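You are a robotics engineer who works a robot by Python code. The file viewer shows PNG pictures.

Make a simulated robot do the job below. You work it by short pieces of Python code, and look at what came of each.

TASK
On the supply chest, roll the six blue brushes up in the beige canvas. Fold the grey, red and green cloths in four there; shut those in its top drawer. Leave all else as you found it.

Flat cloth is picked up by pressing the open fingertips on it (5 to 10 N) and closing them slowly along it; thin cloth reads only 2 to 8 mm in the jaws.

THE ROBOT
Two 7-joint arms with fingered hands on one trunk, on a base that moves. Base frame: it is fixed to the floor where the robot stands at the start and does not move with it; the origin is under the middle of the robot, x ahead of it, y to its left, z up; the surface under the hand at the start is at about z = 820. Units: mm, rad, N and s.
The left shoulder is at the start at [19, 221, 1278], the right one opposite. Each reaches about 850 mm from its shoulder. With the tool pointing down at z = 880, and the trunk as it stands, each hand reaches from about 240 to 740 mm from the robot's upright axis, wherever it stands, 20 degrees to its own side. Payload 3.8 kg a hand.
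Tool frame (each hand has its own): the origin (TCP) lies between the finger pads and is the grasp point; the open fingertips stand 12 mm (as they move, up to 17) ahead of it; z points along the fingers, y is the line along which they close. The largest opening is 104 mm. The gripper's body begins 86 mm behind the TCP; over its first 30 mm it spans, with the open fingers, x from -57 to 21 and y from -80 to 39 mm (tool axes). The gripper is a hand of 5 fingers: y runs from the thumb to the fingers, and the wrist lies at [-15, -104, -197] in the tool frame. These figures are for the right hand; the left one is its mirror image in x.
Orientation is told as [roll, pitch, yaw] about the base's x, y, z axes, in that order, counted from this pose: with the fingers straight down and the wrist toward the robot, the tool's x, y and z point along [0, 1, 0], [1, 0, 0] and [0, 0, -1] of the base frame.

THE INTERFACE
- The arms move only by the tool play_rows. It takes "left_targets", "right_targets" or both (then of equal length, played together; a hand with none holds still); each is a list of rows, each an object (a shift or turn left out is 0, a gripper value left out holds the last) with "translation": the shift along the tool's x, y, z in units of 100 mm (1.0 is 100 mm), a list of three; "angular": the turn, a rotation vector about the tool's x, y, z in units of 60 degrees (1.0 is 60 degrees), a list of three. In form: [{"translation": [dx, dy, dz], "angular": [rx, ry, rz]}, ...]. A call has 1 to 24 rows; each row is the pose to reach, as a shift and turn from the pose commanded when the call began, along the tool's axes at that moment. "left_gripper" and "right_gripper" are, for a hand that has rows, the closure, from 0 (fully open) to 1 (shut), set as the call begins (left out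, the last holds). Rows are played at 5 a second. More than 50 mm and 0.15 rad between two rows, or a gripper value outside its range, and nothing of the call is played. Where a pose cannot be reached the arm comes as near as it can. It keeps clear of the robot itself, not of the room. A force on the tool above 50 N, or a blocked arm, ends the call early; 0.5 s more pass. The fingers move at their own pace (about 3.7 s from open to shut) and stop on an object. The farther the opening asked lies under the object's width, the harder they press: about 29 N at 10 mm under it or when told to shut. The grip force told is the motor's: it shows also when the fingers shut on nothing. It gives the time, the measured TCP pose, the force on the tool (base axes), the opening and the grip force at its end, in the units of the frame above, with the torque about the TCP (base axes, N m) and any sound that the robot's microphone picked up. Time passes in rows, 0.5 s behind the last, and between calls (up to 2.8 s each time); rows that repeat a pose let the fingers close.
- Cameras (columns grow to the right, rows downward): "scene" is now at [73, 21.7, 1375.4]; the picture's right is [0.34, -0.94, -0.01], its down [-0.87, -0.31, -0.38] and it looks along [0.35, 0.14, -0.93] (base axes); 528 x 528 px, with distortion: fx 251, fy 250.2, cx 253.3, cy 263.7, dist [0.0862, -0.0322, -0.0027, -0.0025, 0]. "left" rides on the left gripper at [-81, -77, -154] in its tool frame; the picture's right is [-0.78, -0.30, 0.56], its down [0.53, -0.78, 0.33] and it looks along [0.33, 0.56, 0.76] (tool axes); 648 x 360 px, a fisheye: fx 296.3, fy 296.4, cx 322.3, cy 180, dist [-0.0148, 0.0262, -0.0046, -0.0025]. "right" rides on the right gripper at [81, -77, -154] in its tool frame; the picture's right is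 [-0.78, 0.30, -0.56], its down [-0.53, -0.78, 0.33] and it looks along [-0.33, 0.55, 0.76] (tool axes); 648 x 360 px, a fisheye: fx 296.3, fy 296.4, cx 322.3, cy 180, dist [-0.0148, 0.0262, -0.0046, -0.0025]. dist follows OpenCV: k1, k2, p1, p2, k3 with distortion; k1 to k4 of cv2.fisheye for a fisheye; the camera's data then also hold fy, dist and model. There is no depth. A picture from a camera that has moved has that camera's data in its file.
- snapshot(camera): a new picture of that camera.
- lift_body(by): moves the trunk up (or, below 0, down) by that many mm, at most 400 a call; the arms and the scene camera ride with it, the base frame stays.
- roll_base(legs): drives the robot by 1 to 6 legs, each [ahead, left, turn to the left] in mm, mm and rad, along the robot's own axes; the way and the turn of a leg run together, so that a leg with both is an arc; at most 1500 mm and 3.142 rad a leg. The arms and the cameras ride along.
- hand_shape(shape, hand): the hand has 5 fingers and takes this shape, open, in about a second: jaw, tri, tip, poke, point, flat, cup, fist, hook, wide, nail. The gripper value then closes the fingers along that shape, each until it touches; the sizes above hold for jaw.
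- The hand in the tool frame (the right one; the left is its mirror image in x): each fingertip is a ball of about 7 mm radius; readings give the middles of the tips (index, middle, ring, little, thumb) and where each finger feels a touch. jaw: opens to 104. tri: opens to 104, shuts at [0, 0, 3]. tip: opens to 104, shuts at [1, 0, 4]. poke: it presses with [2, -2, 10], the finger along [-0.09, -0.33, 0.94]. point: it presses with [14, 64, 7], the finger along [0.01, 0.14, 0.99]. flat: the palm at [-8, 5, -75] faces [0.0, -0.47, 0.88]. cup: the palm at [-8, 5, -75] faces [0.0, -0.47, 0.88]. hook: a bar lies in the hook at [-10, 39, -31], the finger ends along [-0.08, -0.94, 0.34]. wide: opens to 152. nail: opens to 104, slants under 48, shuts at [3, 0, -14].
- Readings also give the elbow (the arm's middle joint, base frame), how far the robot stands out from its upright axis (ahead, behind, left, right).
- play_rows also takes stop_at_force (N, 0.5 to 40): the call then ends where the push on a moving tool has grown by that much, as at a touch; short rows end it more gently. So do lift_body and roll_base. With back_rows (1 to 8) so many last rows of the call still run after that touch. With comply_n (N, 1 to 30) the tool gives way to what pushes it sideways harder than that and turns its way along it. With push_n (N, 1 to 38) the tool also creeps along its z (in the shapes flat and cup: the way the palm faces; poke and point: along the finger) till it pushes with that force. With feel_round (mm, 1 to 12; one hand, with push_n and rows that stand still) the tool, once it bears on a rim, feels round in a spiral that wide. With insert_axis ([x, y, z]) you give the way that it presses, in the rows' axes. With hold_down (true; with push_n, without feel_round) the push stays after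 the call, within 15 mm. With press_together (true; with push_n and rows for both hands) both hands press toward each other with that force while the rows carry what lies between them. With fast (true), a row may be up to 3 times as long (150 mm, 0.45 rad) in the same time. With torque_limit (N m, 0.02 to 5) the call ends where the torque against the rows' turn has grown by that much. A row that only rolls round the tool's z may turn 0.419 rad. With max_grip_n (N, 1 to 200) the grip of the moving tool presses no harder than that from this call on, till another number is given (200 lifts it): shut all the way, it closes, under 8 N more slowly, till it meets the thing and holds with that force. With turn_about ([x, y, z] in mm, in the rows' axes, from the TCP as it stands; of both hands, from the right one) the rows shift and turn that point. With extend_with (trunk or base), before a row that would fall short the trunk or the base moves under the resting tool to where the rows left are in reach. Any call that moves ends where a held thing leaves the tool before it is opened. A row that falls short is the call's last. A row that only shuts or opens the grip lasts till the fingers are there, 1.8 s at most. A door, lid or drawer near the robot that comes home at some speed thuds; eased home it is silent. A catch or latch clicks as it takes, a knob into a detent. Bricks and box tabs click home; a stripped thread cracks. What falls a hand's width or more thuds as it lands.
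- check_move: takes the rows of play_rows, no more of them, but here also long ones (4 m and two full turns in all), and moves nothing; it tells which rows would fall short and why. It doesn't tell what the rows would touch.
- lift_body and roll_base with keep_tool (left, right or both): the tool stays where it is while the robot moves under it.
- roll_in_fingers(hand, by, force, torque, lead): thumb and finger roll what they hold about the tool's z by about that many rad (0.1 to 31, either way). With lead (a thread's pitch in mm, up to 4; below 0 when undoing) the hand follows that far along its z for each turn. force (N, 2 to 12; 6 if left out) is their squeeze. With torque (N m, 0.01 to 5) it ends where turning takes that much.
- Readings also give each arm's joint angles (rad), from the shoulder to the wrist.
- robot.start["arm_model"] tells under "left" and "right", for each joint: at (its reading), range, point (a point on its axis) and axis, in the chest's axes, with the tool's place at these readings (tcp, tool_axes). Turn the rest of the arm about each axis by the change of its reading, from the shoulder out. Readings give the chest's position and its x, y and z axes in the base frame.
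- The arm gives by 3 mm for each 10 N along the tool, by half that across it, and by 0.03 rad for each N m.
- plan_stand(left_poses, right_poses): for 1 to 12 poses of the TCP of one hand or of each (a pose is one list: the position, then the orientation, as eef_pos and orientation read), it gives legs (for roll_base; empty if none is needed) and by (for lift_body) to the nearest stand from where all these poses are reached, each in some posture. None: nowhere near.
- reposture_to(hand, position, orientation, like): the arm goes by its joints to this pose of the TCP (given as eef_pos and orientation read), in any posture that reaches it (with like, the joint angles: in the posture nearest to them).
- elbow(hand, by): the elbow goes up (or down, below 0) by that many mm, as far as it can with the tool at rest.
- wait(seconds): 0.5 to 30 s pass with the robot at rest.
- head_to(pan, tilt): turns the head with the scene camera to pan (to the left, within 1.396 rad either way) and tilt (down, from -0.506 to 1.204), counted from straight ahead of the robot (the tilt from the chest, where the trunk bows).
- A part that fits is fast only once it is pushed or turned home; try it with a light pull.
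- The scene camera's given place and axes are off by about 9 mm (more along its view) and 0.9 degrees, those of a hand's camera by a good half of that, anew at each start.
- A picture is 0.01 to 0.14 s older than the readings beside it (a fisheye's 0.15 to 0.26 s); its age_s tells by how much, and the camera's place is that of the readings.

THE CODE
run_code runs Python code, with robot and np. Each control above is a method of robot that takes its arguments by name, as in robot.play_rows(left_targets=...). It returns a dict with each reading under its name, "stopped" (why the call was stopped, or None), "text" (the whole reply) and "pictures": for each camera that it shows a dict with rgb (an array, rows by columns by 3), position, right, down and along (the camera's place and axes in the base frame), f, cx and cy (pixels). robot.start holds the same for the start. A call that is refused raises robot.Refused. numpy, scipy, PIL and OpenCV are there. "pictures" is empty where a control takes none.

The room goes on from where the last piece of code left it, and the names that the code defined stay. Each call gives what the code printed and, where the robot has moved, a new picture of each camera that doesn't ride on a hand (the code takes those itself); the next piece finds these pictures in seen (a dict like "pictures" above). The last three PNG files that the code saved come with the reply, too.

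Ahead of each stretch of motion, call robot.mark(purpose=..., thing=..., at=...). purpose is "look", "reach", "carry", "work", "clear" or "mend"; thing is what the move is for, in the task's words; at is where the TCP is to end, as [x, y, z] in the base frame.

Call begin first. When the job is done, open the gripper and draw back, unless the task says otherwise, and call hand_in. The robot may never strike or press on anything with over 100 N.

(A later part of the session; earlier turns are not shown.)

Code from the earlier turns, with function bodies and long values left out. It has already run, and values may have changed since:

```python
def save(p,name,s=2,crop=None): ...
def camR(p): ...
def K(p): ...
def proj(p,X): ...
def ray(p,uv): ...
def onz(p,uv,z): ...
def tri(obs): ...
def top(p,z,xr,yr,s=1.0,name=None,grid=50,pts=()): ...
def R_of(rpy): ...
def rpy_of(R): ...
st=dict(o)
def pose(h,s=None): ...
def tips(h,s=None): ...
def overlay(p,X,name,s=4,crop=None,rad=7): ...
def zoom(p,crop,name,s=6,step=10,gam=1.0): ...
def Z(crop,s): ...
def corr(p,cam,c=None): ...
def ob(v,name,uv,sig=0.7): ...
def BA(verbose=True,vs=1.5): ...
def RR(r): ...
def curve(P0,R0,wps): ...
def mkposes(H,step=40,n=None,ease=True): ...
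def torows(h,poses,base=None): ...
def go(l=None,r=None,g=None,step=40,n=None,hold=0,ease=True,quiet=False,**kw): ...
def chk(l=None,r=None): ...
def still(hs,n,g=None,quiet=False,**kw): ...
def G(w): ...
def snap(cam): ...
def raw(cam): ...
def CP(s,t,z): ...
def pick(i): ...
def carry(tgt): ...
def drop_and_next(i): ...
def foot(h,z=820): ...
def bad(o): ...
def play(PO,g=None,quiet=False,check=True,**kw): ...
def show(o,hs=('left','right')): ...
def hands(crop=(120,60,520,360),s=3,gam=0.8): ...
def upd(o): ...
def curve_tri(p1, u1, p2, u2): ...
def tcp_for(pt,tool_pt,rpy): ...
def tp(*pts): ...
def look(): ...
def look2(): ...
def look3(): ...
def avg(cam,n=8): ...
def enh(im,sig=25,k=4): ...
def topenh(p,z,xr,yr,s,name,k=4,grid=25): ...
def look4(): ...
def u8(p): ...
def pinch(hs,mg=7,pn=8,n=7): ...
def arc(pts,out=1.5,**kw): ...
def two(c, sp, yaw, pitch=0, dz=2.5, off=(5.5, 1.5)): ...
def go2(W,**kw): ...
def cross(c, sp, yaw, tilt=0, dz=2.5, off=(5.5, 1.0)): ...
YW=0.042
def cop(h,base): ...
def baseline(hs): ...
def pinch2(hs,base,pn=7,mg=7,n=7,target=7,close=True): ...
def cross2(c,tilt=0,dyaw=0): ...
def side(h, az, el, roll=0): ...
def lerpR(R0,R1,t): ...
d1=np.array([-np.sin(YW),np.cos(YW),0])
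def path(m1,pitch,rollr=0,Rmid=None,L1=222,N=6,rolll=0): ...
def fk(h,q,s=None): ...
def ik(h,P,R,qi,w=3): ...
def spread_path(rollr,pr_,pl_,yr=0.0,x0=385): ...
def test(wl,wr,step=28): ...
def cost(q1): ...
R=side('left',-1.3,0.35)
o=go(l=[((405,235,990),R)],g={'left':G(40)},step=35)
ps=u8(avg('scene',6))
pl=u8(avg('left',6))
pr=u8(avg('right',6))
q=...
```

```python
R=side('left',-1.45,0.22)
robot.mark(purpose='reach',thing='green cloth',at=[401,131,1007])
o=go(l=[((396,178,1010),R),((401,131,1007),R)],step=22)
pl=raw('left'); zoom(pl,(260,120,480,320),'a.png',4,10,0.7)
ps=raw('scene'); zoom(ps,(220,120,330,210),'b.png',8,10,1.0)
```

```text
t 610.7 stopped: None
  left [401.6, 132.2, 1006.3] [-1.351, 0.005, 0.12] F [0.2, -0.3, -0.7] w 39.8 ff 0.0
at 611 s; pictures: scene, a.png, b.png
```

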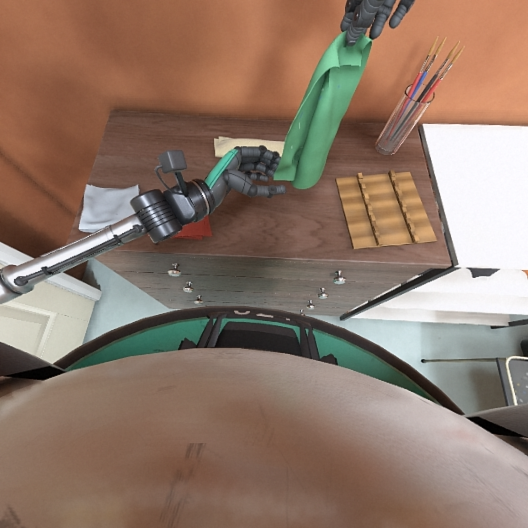

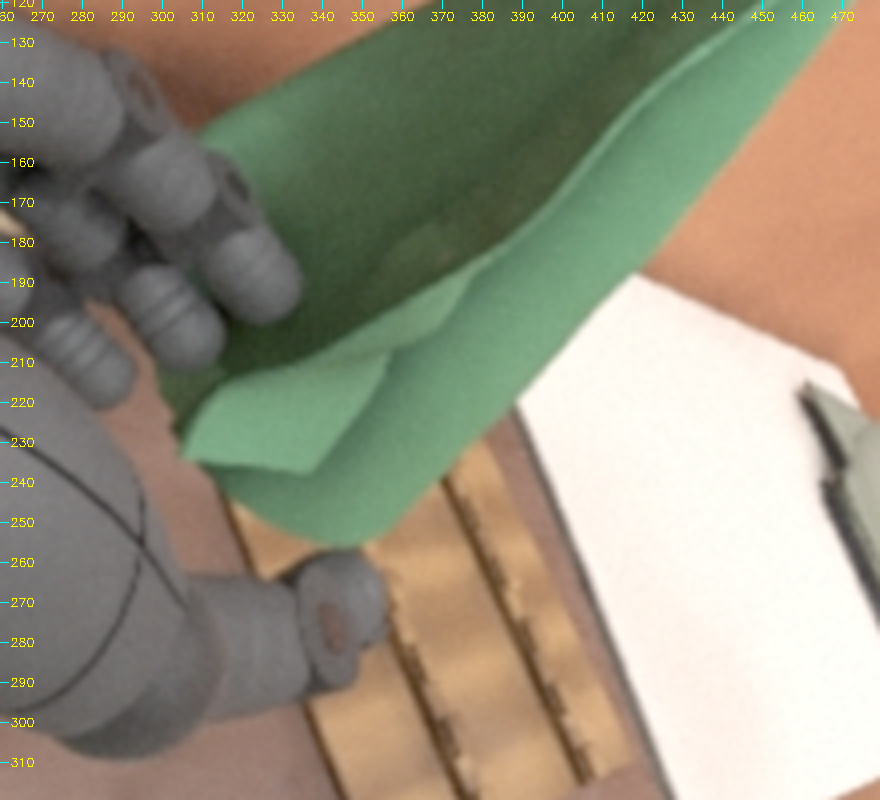

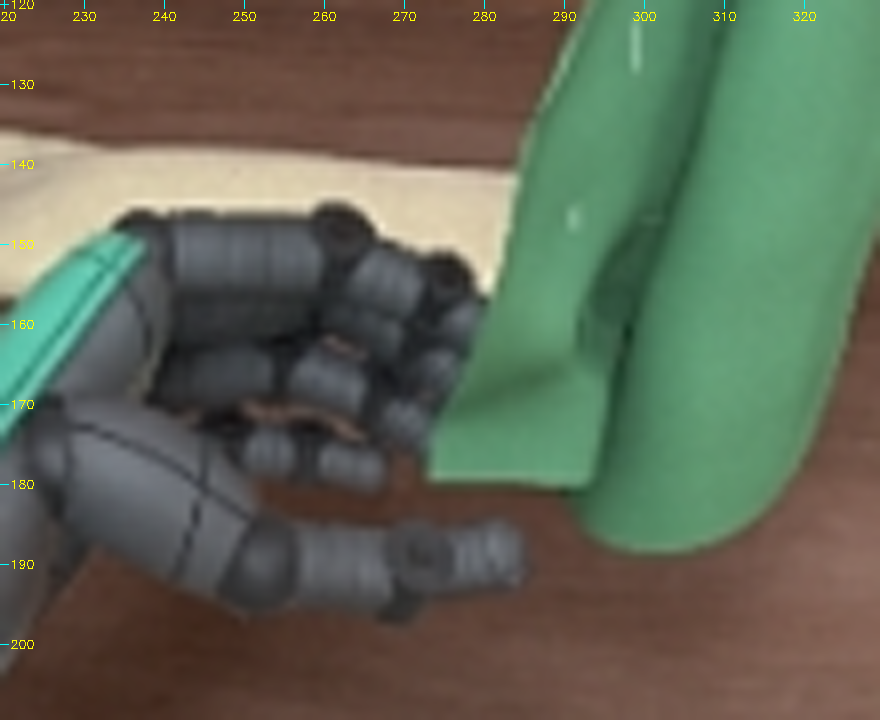

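```python
o=go(l=[((402,129,1007),R)],n=2,hold=5,g={'left':1},max_grip_n=7)
if st['left_finger_force']<6: o=still(('left',),2)
print(st['left_fingertips'])
PL,RL=pose('left'); PR,RRt=pose('right'); off=np.array([5.5,1.5,2.5])
m0=(PL-off+PR)/2; d0=(PL-off-PR); L0=np.linalg.norm(d0); print(L0)
RLf=R_of([-0.18,0,YW]); RRf=R_of([0.18,0,YW]); m1=np.array([420,135,1100.]); wl=[];wr=[]
for t in np.linspace(0,1,7)[1:]:
    u=(1-t)*d0/L0+t*d1; u/=np.linalg.norm(u); L=L0-6*np.sin(np.pi*t); m=(1-t)*m0+t*m1
    wl.append((m+u*L/2+off,lerpR(RL,RLf,t))); wr.append((m-u*L/2,lerpR(RRt,RRf,t)))
t=test(wl,wr); print(t)
if 'every' in t:
    robot.mark(purpose='work',thing='green cloth',at=[424,32,1100])
    o=go(l=wl,r=wr,step=28); print(st['left_joint angles'])
ps=u8(avg('scene',4)); ps=u8(avg('scene',4)); zoom(ps,(170,70,390,270),'c.png',4,20,1.0)
hands((60,100,520,360),2)
```

```text
t 612.6 stopped: None
  left [402.1, 129.5, 1007.4] [-1.351, 0.005, 0.12] F [0.3, -0.4, -1.1] w 0.0 ff 1.1
  * left_mean force [0.24, -0.35, -1.01]
t 613.2 stopped: None
  left [402.2, 129.5, 1007.4] [-1.351, 0.005, 0.12] F [0.4, -0.4, -1.0] w 0.0 ff 7.3
  * left_mean force [0.27, -0.34, -0.97]
[[-7.4, 2.9, 4.9], [11.2, 1.5, 4.3], [28.2, 0.2, 1.7], [43.0, 1.2, -11.8], [1.4, -7.2, 3.4]]
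205.51440338818105
every row is in reach
t 617.2 stopped: None
  left [420.5, 238.8, 1102.0] [-0.18, -0.003, 0.046] F [0.2, 0.1, -0.3] w 0.0 ff 7.0
  right [424.2, 31.9, 1100.1] [0.178, 0.0, 0.045] F [0.0, -0.9, -0.9] w 0.0 ff 7.0
[1.121, 0.906, -1.028, 2.302, 0.86, -1.541, 1.318]
at 618 s; pictures: scene, c.png, a.png, b.png
```

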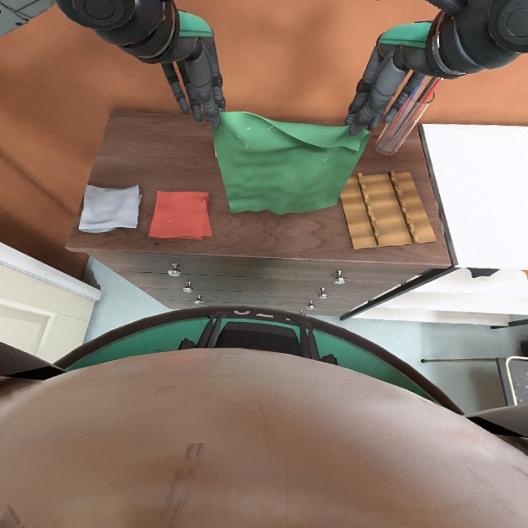

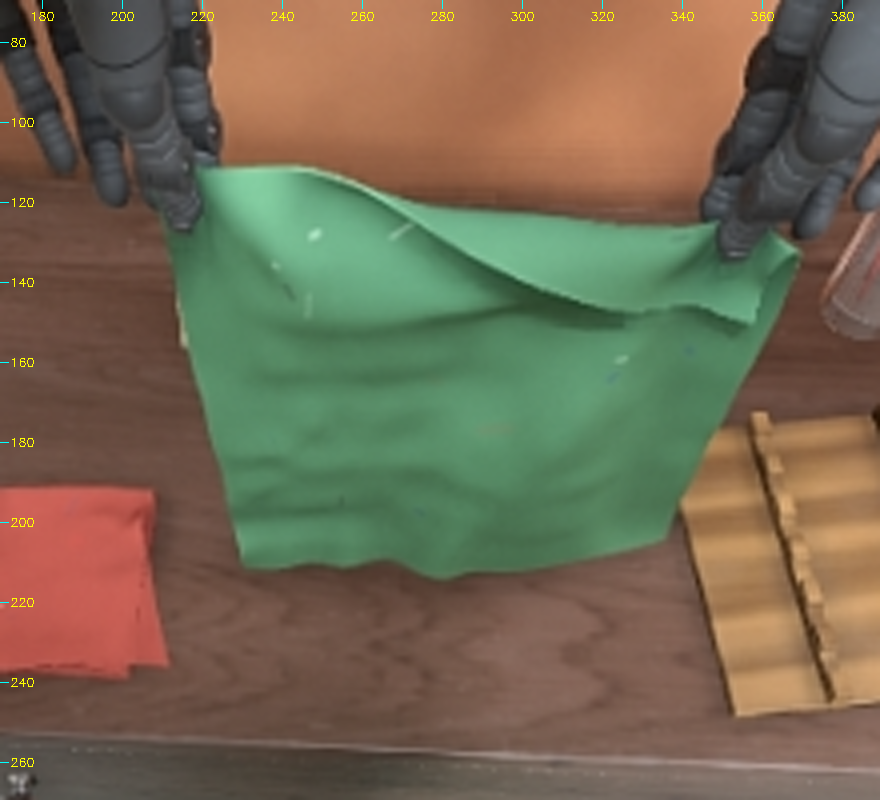

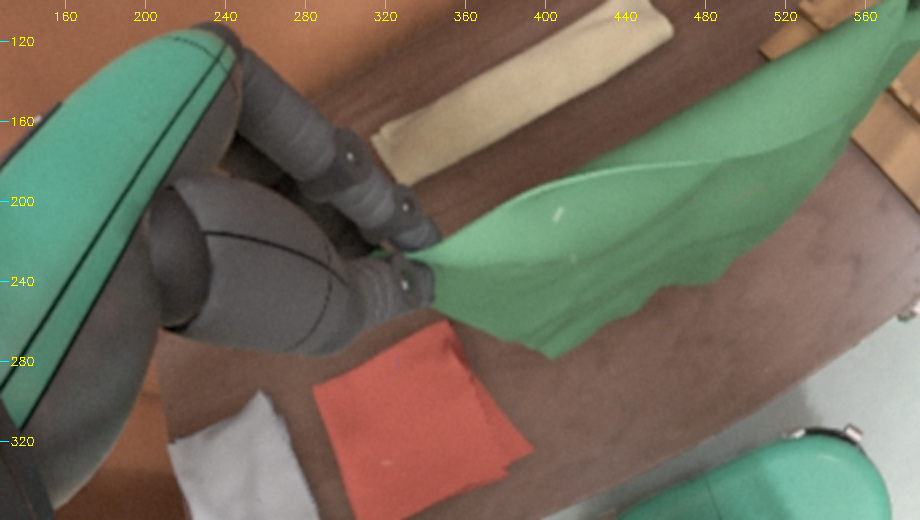

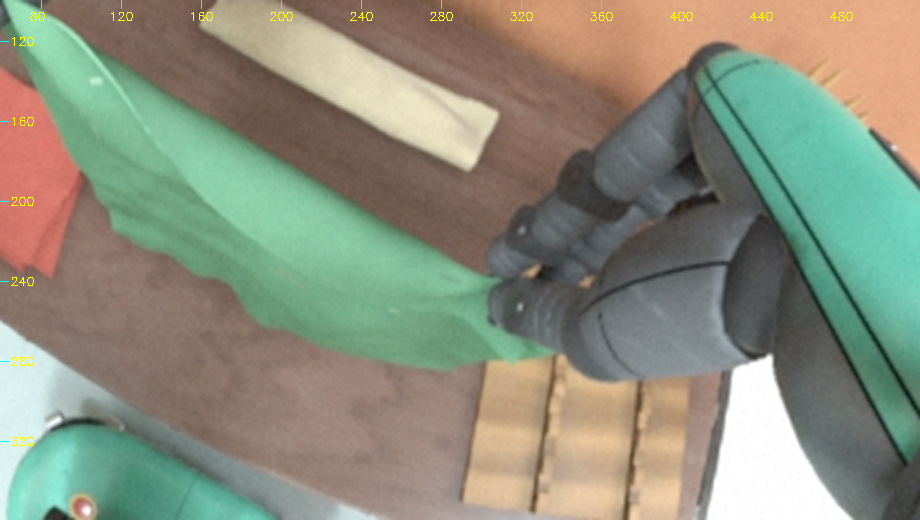

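```python
def g2(c,yaw,pitch,dzr=0,sp=209):
    a,b=two(c,sp,yaw,pitch); return (a[0],[-0.15,pitch,yaw]),(b[0]+[0,0,dzr],[0.15,pitch,yaw])
robot.mark(purpose='work',thing='green cloth',at=[385,35,858])
W=[g2((520,140,1095),YW,0,-12),g2((582,143,1075),YW,0,-22),g2((572,143,1048),YW,0,-22),g2((535,142,1012),YW+0.02,-0.03,-20),g2((460,141,938),YW+0.07,-0.12,-10),g2((395,140,875),YW+0.11,-0.22,2),g2((366,139,848),YW+0.12,-0.25,10)]
print(test([w[0] for w in W],[w[1] for w in W],22))
o=go2(W,step=22)
ps=u8(avg('scene',4)); top(ps,824,(300,640),(-40,310),3,'c.png',grid=25)
hands((60,20,520,330),2)
```

```text
every row is in reach
t 624.7 stopped: None
  left [354.9, 243.8, 851.1] [-0.15, -0.251, 0.157] F [0.5, -0.1, -0.3] w 0.0 ff 7.0
  right [382.3, 37.0, 858.0] [0.149, -0.248, 0.155] F [-0.1, -1.2, -1.2] w 0.0 ff 6.9
at 625 s; pictures: scene, c.png, a.png, b.png
```

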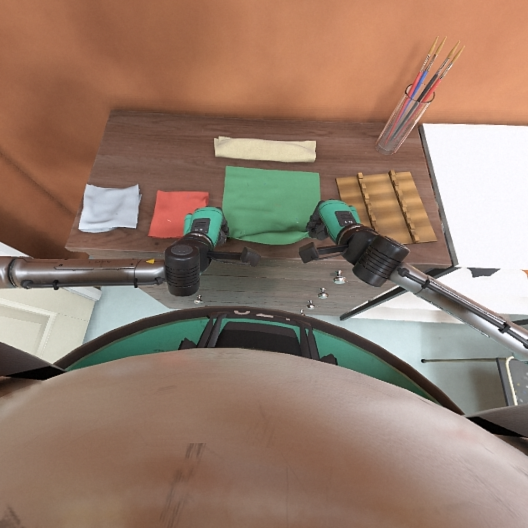

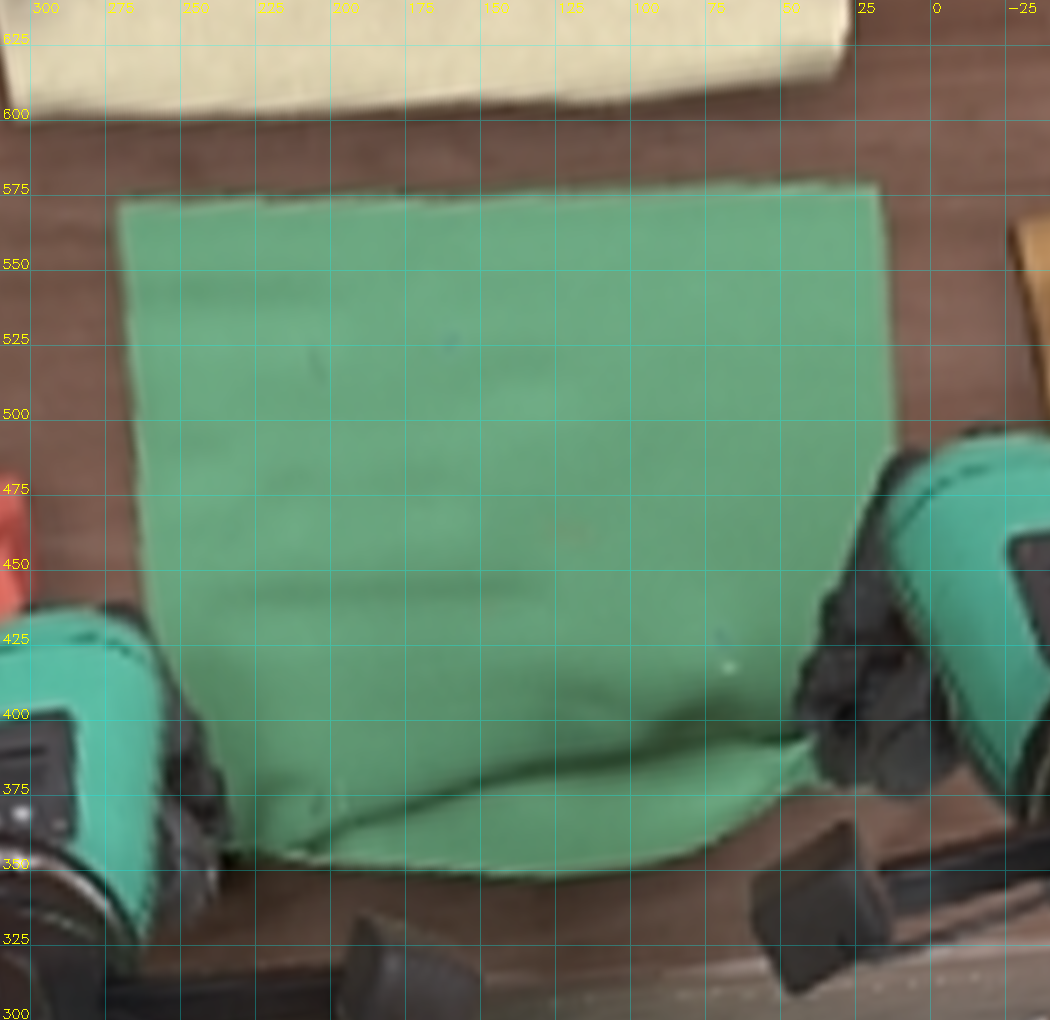

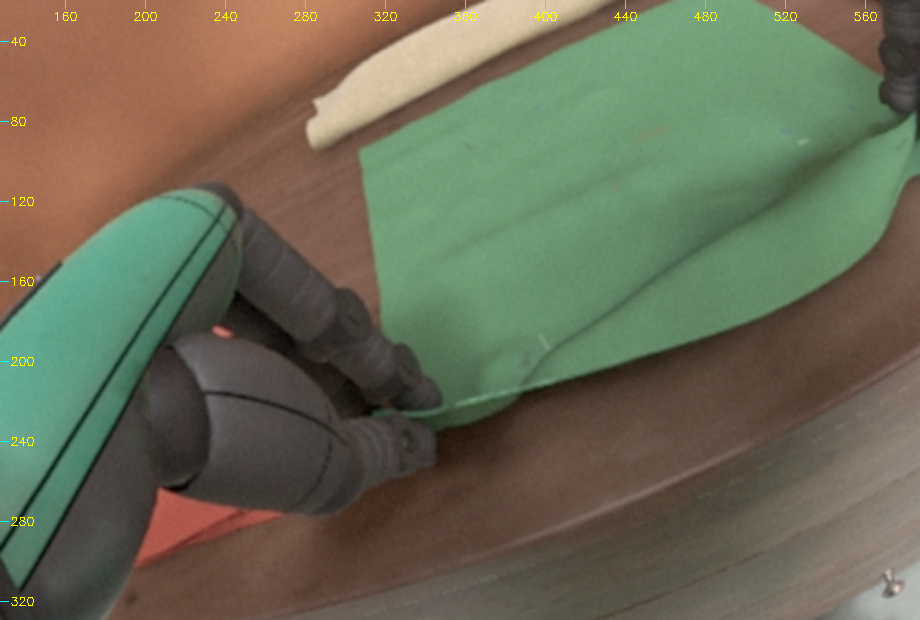

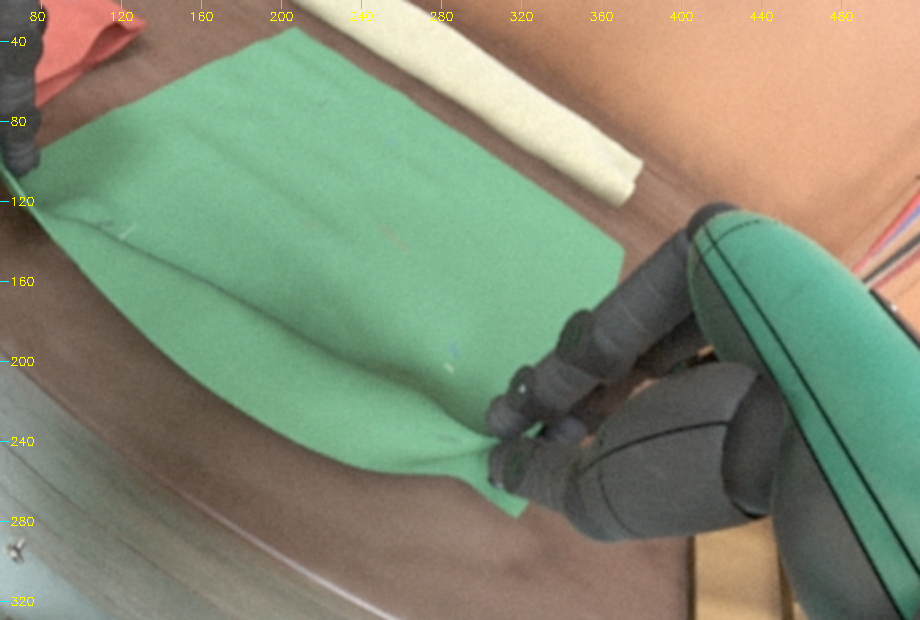

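```python
robot.mark(purpose='clear',thing='green cloth',at=[430,20,905])
o=go2([g2((356,139,857),YW+0.12,-0.25,10)],n=4,hold=1,g=G(38),quiet=True)
o=go2([g2((358,137,885),YW+0.1,-0.2,8,225),two((430,134,905),232,YW,-0.03)],step=24)
ps=u8(avg('scene',6)); top(ps,824,(290,620),(-40,310),3,'c.png',grid=25)
pl=u8(avg('left',4)); pr=u8(avg('right',4))
top(pl,823,(300,600),(150,310),3.5,'a.png',grid=25); top(pr,822,(300,600),(-30,130),3.5,'b.png',grid=25)
```

```text
t 627.7 stopped: None
  left [430.4, 251.1, 908.2] [0.0, -0.028, 0.04] F [0.3, 0.0, -0.3] w 37.5 ff 0.0
  right [434.4, 18.2, 905.9] [0.004, -0.031, 0.044] F [0.4, -1.0, -0.5] w 37.2 ff 0.0
at 628 s; pictures: scene, c.png, a.png, b.png
```

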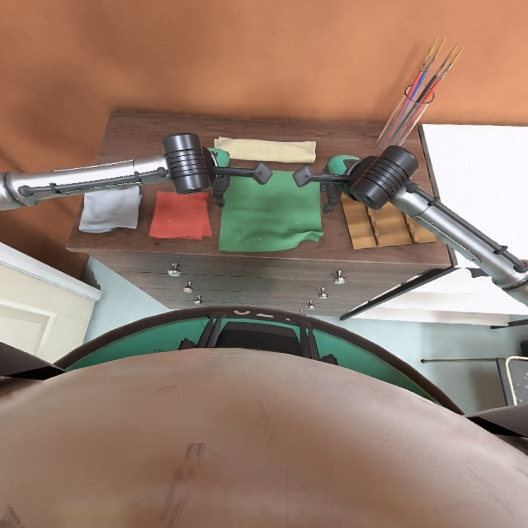

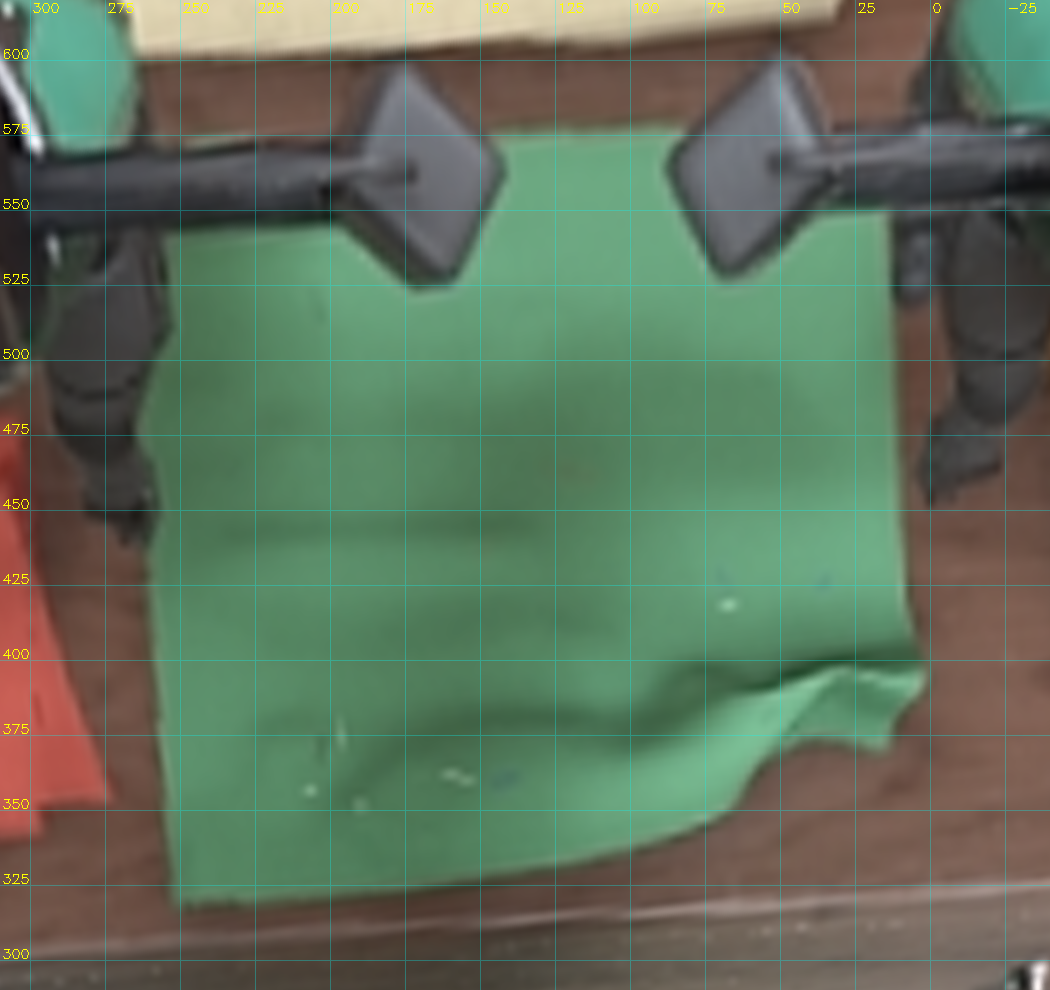

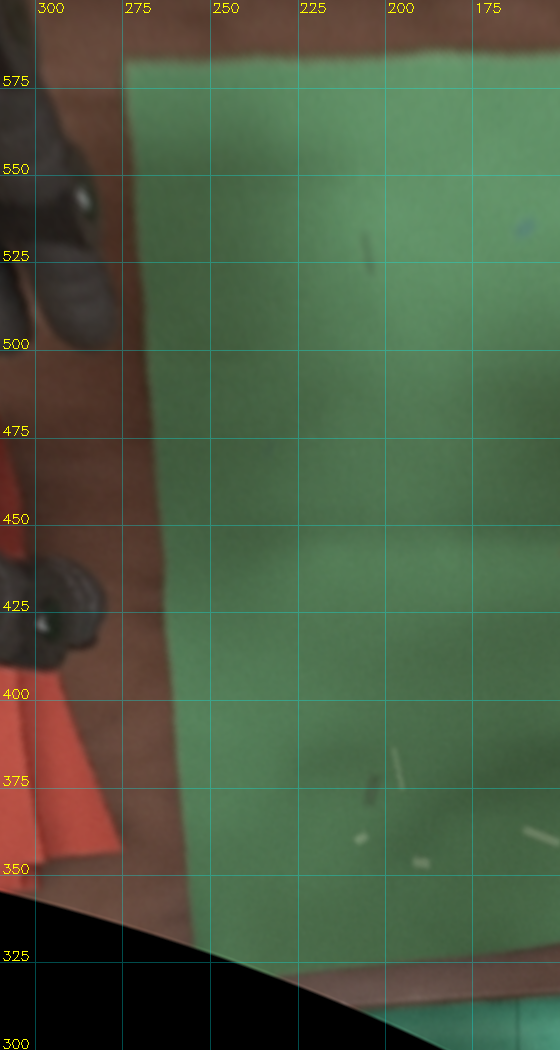

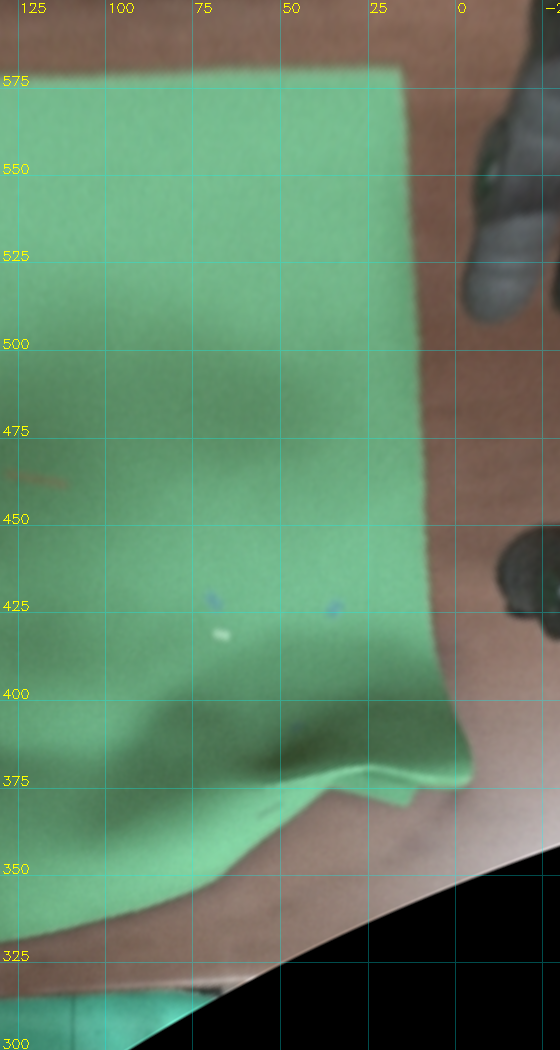

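```python
cg=np.array([444.0,134.5]); YG=0.03; SPG=225
robot.mark(purpose='reach',thing='green cloth',at=[447,22,835])
o=go2([two((*cg,852),SPG,YG,0)],step=20,quiet=True)
pl=u8(avg('left',3)); pr=u8(avg('right',3))
top(pl,823,(380,520),(190,300),6,'a.png',grid=25,pts=tips('left'))
top(pr,822,(350,520),(-30,90),6,'b.png',grid=25,pts=tips('right'))
```

```text
at 629 s; pictures: scene, a.png, b.png
```

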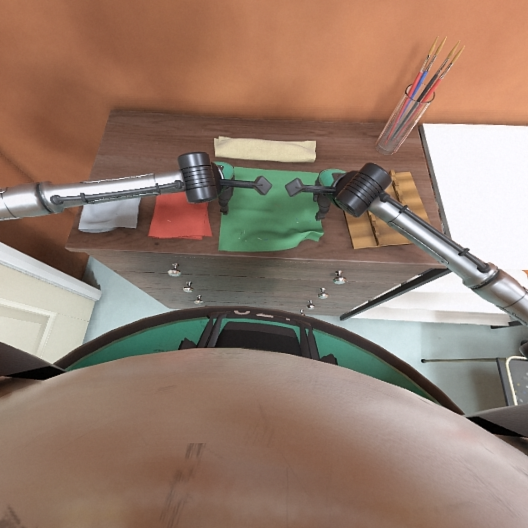

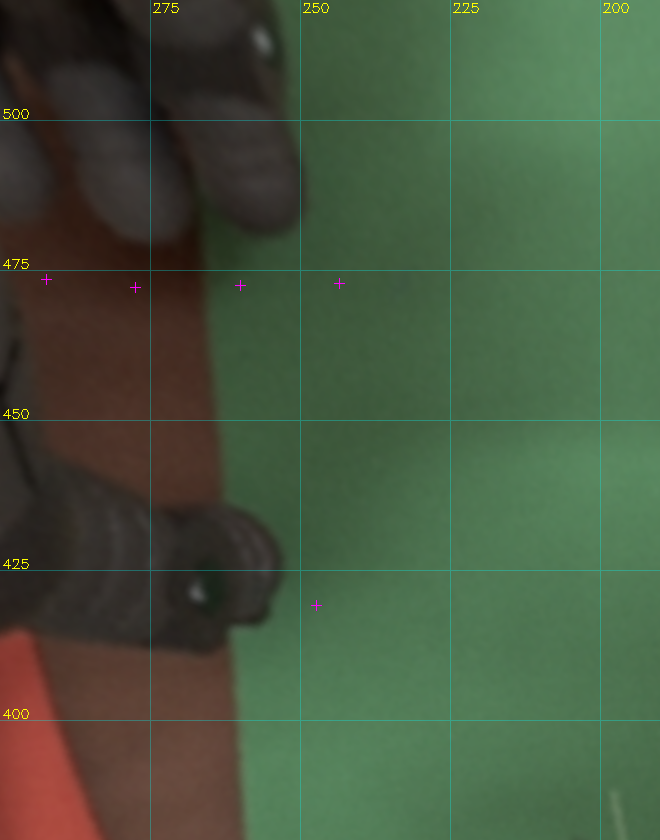

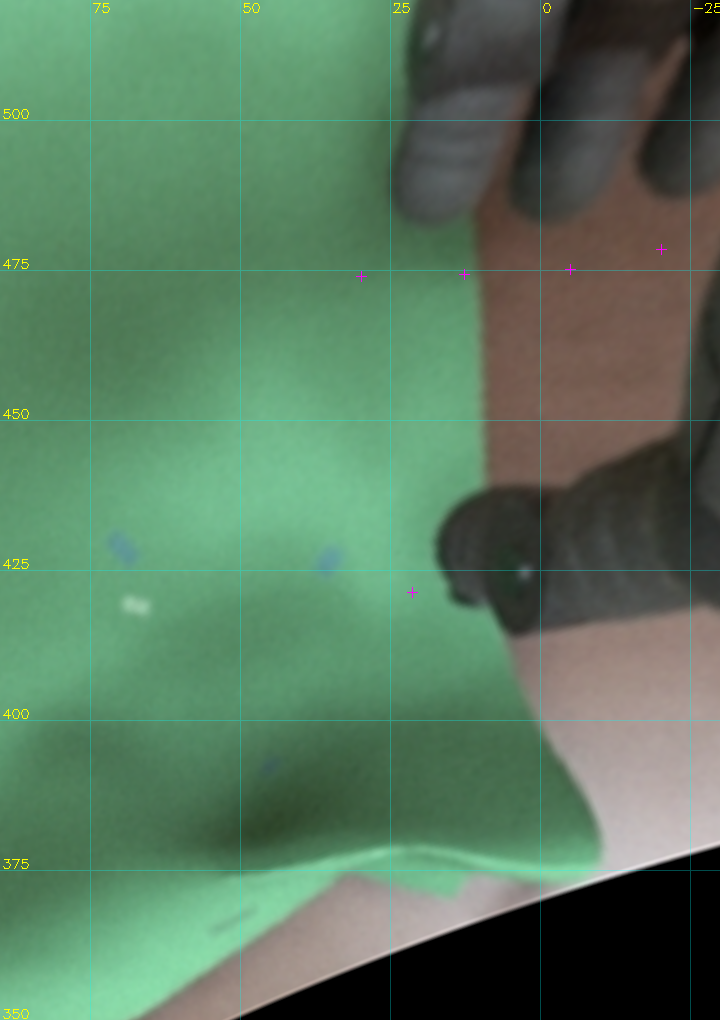

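```python
B=baseline(('left','right')); cg=np.array([445.0,135.5])
o=go2([two((*cg,835),SPG,YG,0)],step=10,quiet=True)
o=pinch2(('left','right'),B)
if min(st['left_finger_force'],st['right_finger_force'])<6: o=still(('left','right'),2,push_n=7)
print(st['left_fingertips'],st['right_fingertips'])
robot.mark(purpose='work',thing='green cloth',at=[452,22,880])
o=go2([two((cg[0]+5,cg[1],880),SPG+1,YG,0)],step=14)
hands((120,100,520,360),2)
ps=raw('scene'); zoom(ps,(190,140,350,270),'c.png',6,10,1.0)
```

```text
left z 835.0 cop y 16 x 1 Fz 7.7 dpitch -0.010
right z 831.4 cop y -29 x -1 Fz 7.4 dpitch 0.030
t 633.3 stopped: None
  left [446.8, 248.8, 835.1] [-0.004, -0.003, 0.031] F [-1.4, -0.3, 6.0] w 0.0 ff 7.3
  right [450.0, 23.4, 831.3] [-0.005, 0.021, 0.03] F [2.0, -0.2, 6.8] w 0.0 ff 0.1
  * left_mean force [0.0, 0.0, 7.05]
  * right_mean force [0.48, -0.52, 7.06]
t 634.3 stopped: None
  left [446.5, 248.5, 834.8] [-0.004, -0.003, 0.031] F [-0.8, -0.1, 7.2] w 0.0 ff 6.9
  right [449.5, 23.4, 831.3] [-0.005, 0.021, 0.03] F [0.8, -0.3, 7.3] w 0.0 ff 7.0
  * left_mean force [-1.31, -0.09, 6.57]
  * right_mean force [1.0, -0.35, 6.87]
[[-6.1, 3.1, 3.8], [10.7, 2.0, 2.8], [28.5, -0.3, 1.2], [42.3, 2.0, -11.6], [0.7, -10.0, 2.5]] [[5.8, 1.6, 2.6], [-10.9, 1.0, 3.9], [-28.0, 0.5, 1.5], [-42.3, 2.4, -12.0], [-0.9, -13.9, 2.7]]
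t 635.8 stopped: None
  left [452.3, 250.2, 878.6] [0.0, -0.009, 0.024] F [0.1, -1.4, -0.5] w 0.0 ff 6.9
  right [452.8, 22.0, 875.7] [0.005, 0.005, 0.028] F [0.4, 0.8, -0.6] w 0.0 ff 6.5
at 636 s; pictures: scene, a.png, b.png, c.png
```

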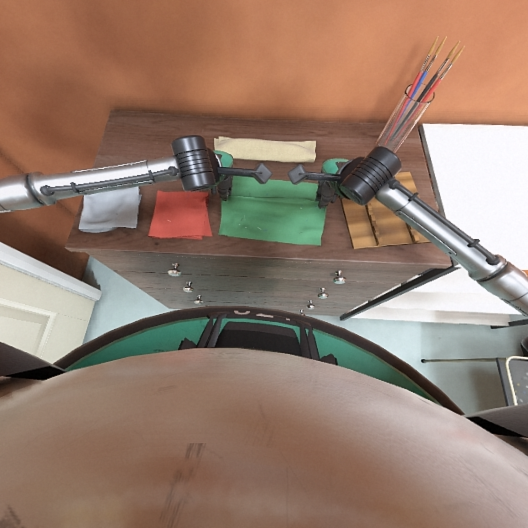

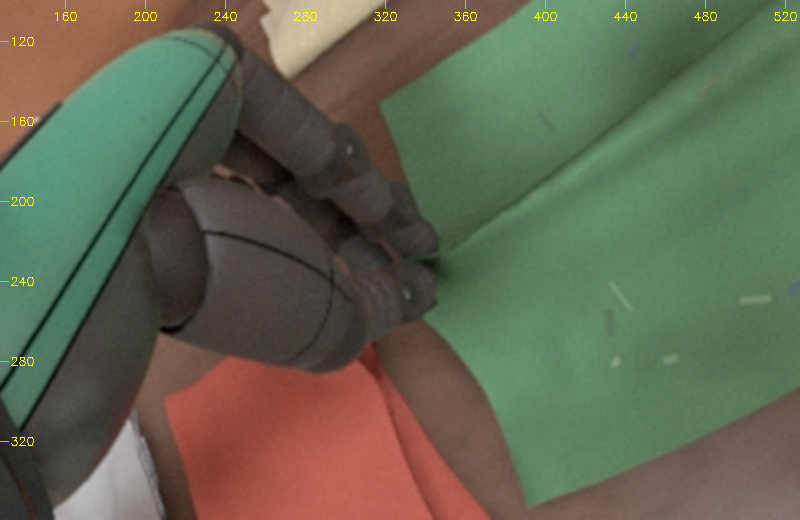

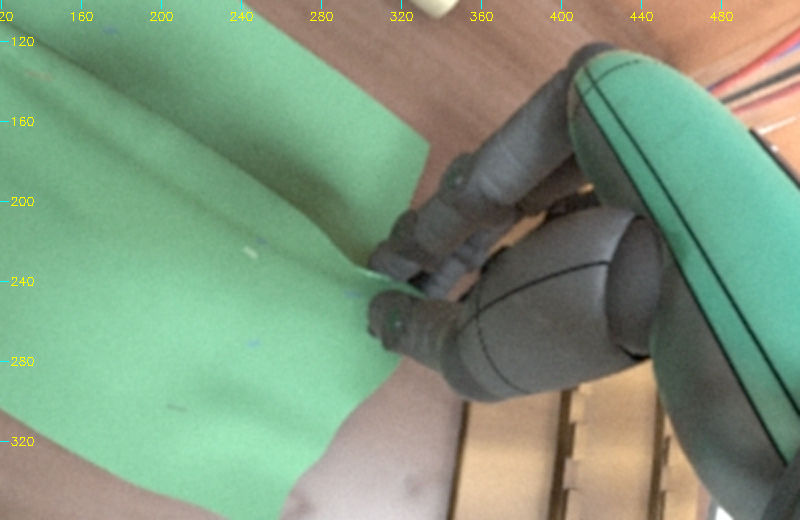

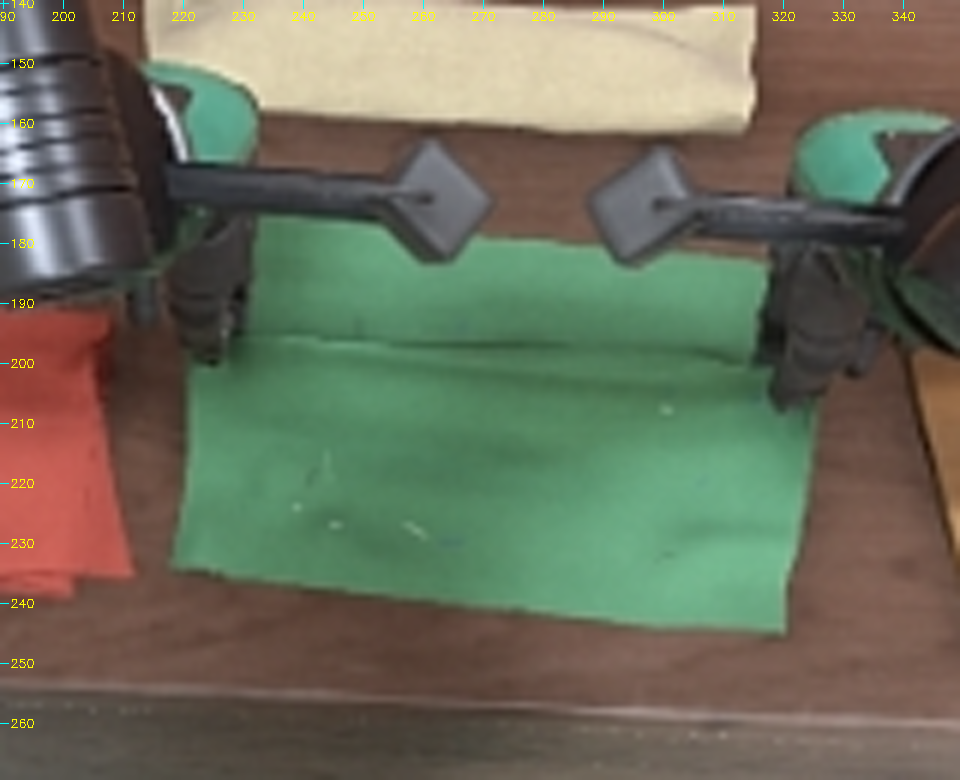

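```python
S1=226.3
robot.mark(purpose='work',thing='green cloth',at=[375,22,985])
o=go2([two((440,135,945),S1,YG,0),two((410,134,985),S1,YW,0.03),two((365,132,985),S1,YW,0.08)],step=20)
ps=u8(avg('scene',4)); ps=u8(avg('scene',4)); zoom(ps,(180,150,370,280),'c.png',6,10,1.0)
hands((60,60,520,360),2)
```

```text
t 638.5 stopped: None
  left [366.0, 246.5, 986.9] [0.002, 0.082, 0.047] F [0.2, -1.2, -0.1] w 0.0 ff 7.0
  right [369.9, 19.5, 985.1] [-0.003, 0.082, 0.043] F [0.5, 0.6, -0.3] w 0.0 ff 6.5
at 640 s; pictures: scene, c.png, a.png, b.png
```

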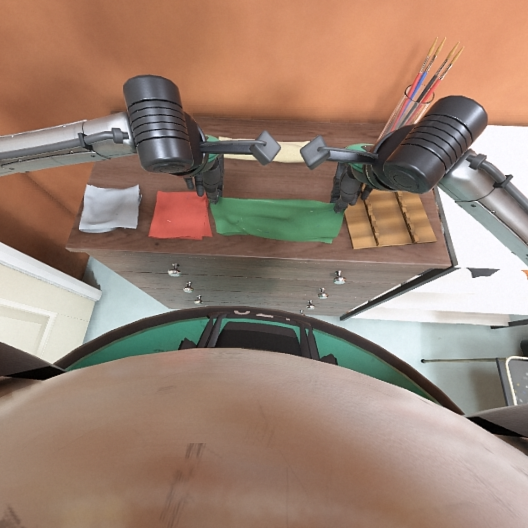

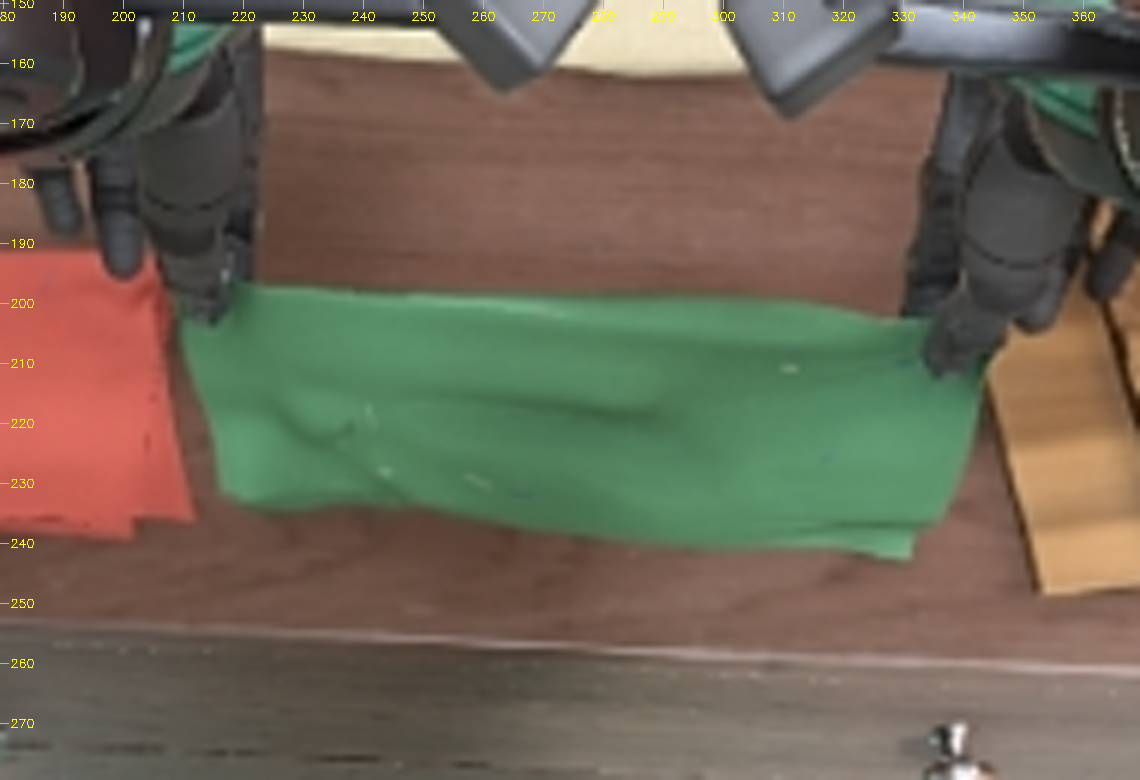

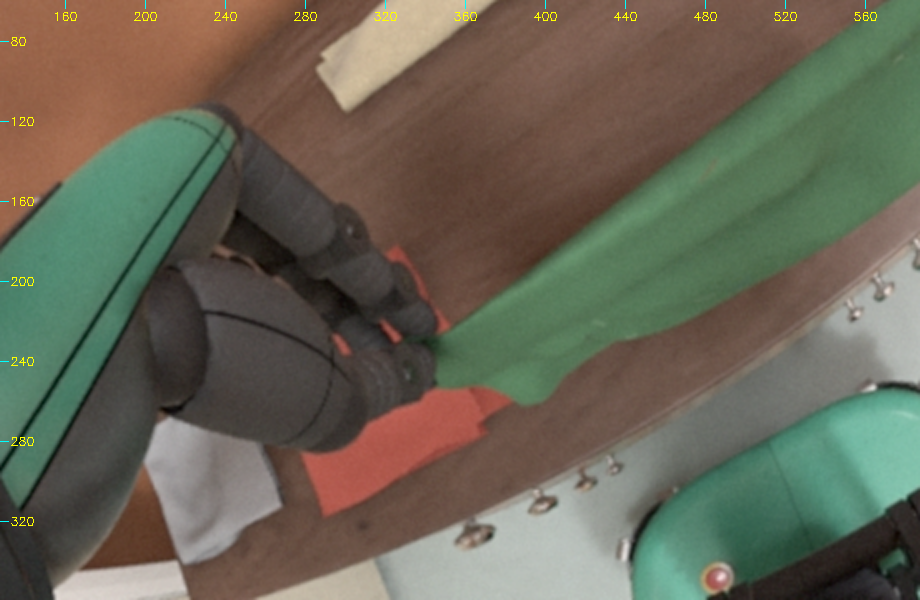

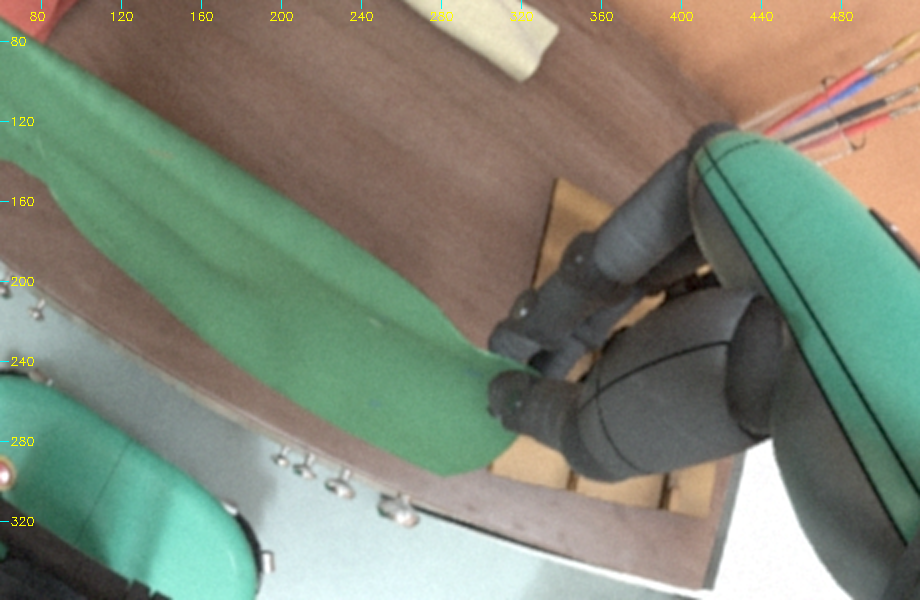

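```python
robot.mark(purpose='work',thing='green cloth',at=[485,24,838])
W=[two((345,131,968),S1,YW,0.1),two((350,131,950),S1,YW,0.12),two((368,132,934),S1,YW,0.14),two((395,133,911),S1,YW,0.18),two((438,135,871),S1,YW,0.25),two((468,136,846),S1,YW,0.3),two((481,137,838),S1,YW,0.3)]
o=go2(W,step=15)
ps=u8(avg('scene',4)); top(ps,824,(320,530),(-20,290),3.5,'c.png',grid=25)
hands((60,60,520,360),2)
```

```text
t 644.8 stopped: None
  left [482.1, 251.1, 841.2] [-0.002, 0.298, 0.04] F [0.0, -1.1, -0.4] w 0.0 ff 6.9
  right [486.1, 24.4, 837.9] [0.002, 0.297, 0.045] F [0.4, 0.5, 0.4] w 0.0 ff 7.0
at 645 s; pictures: scene, c.png, a.png, b.png
```

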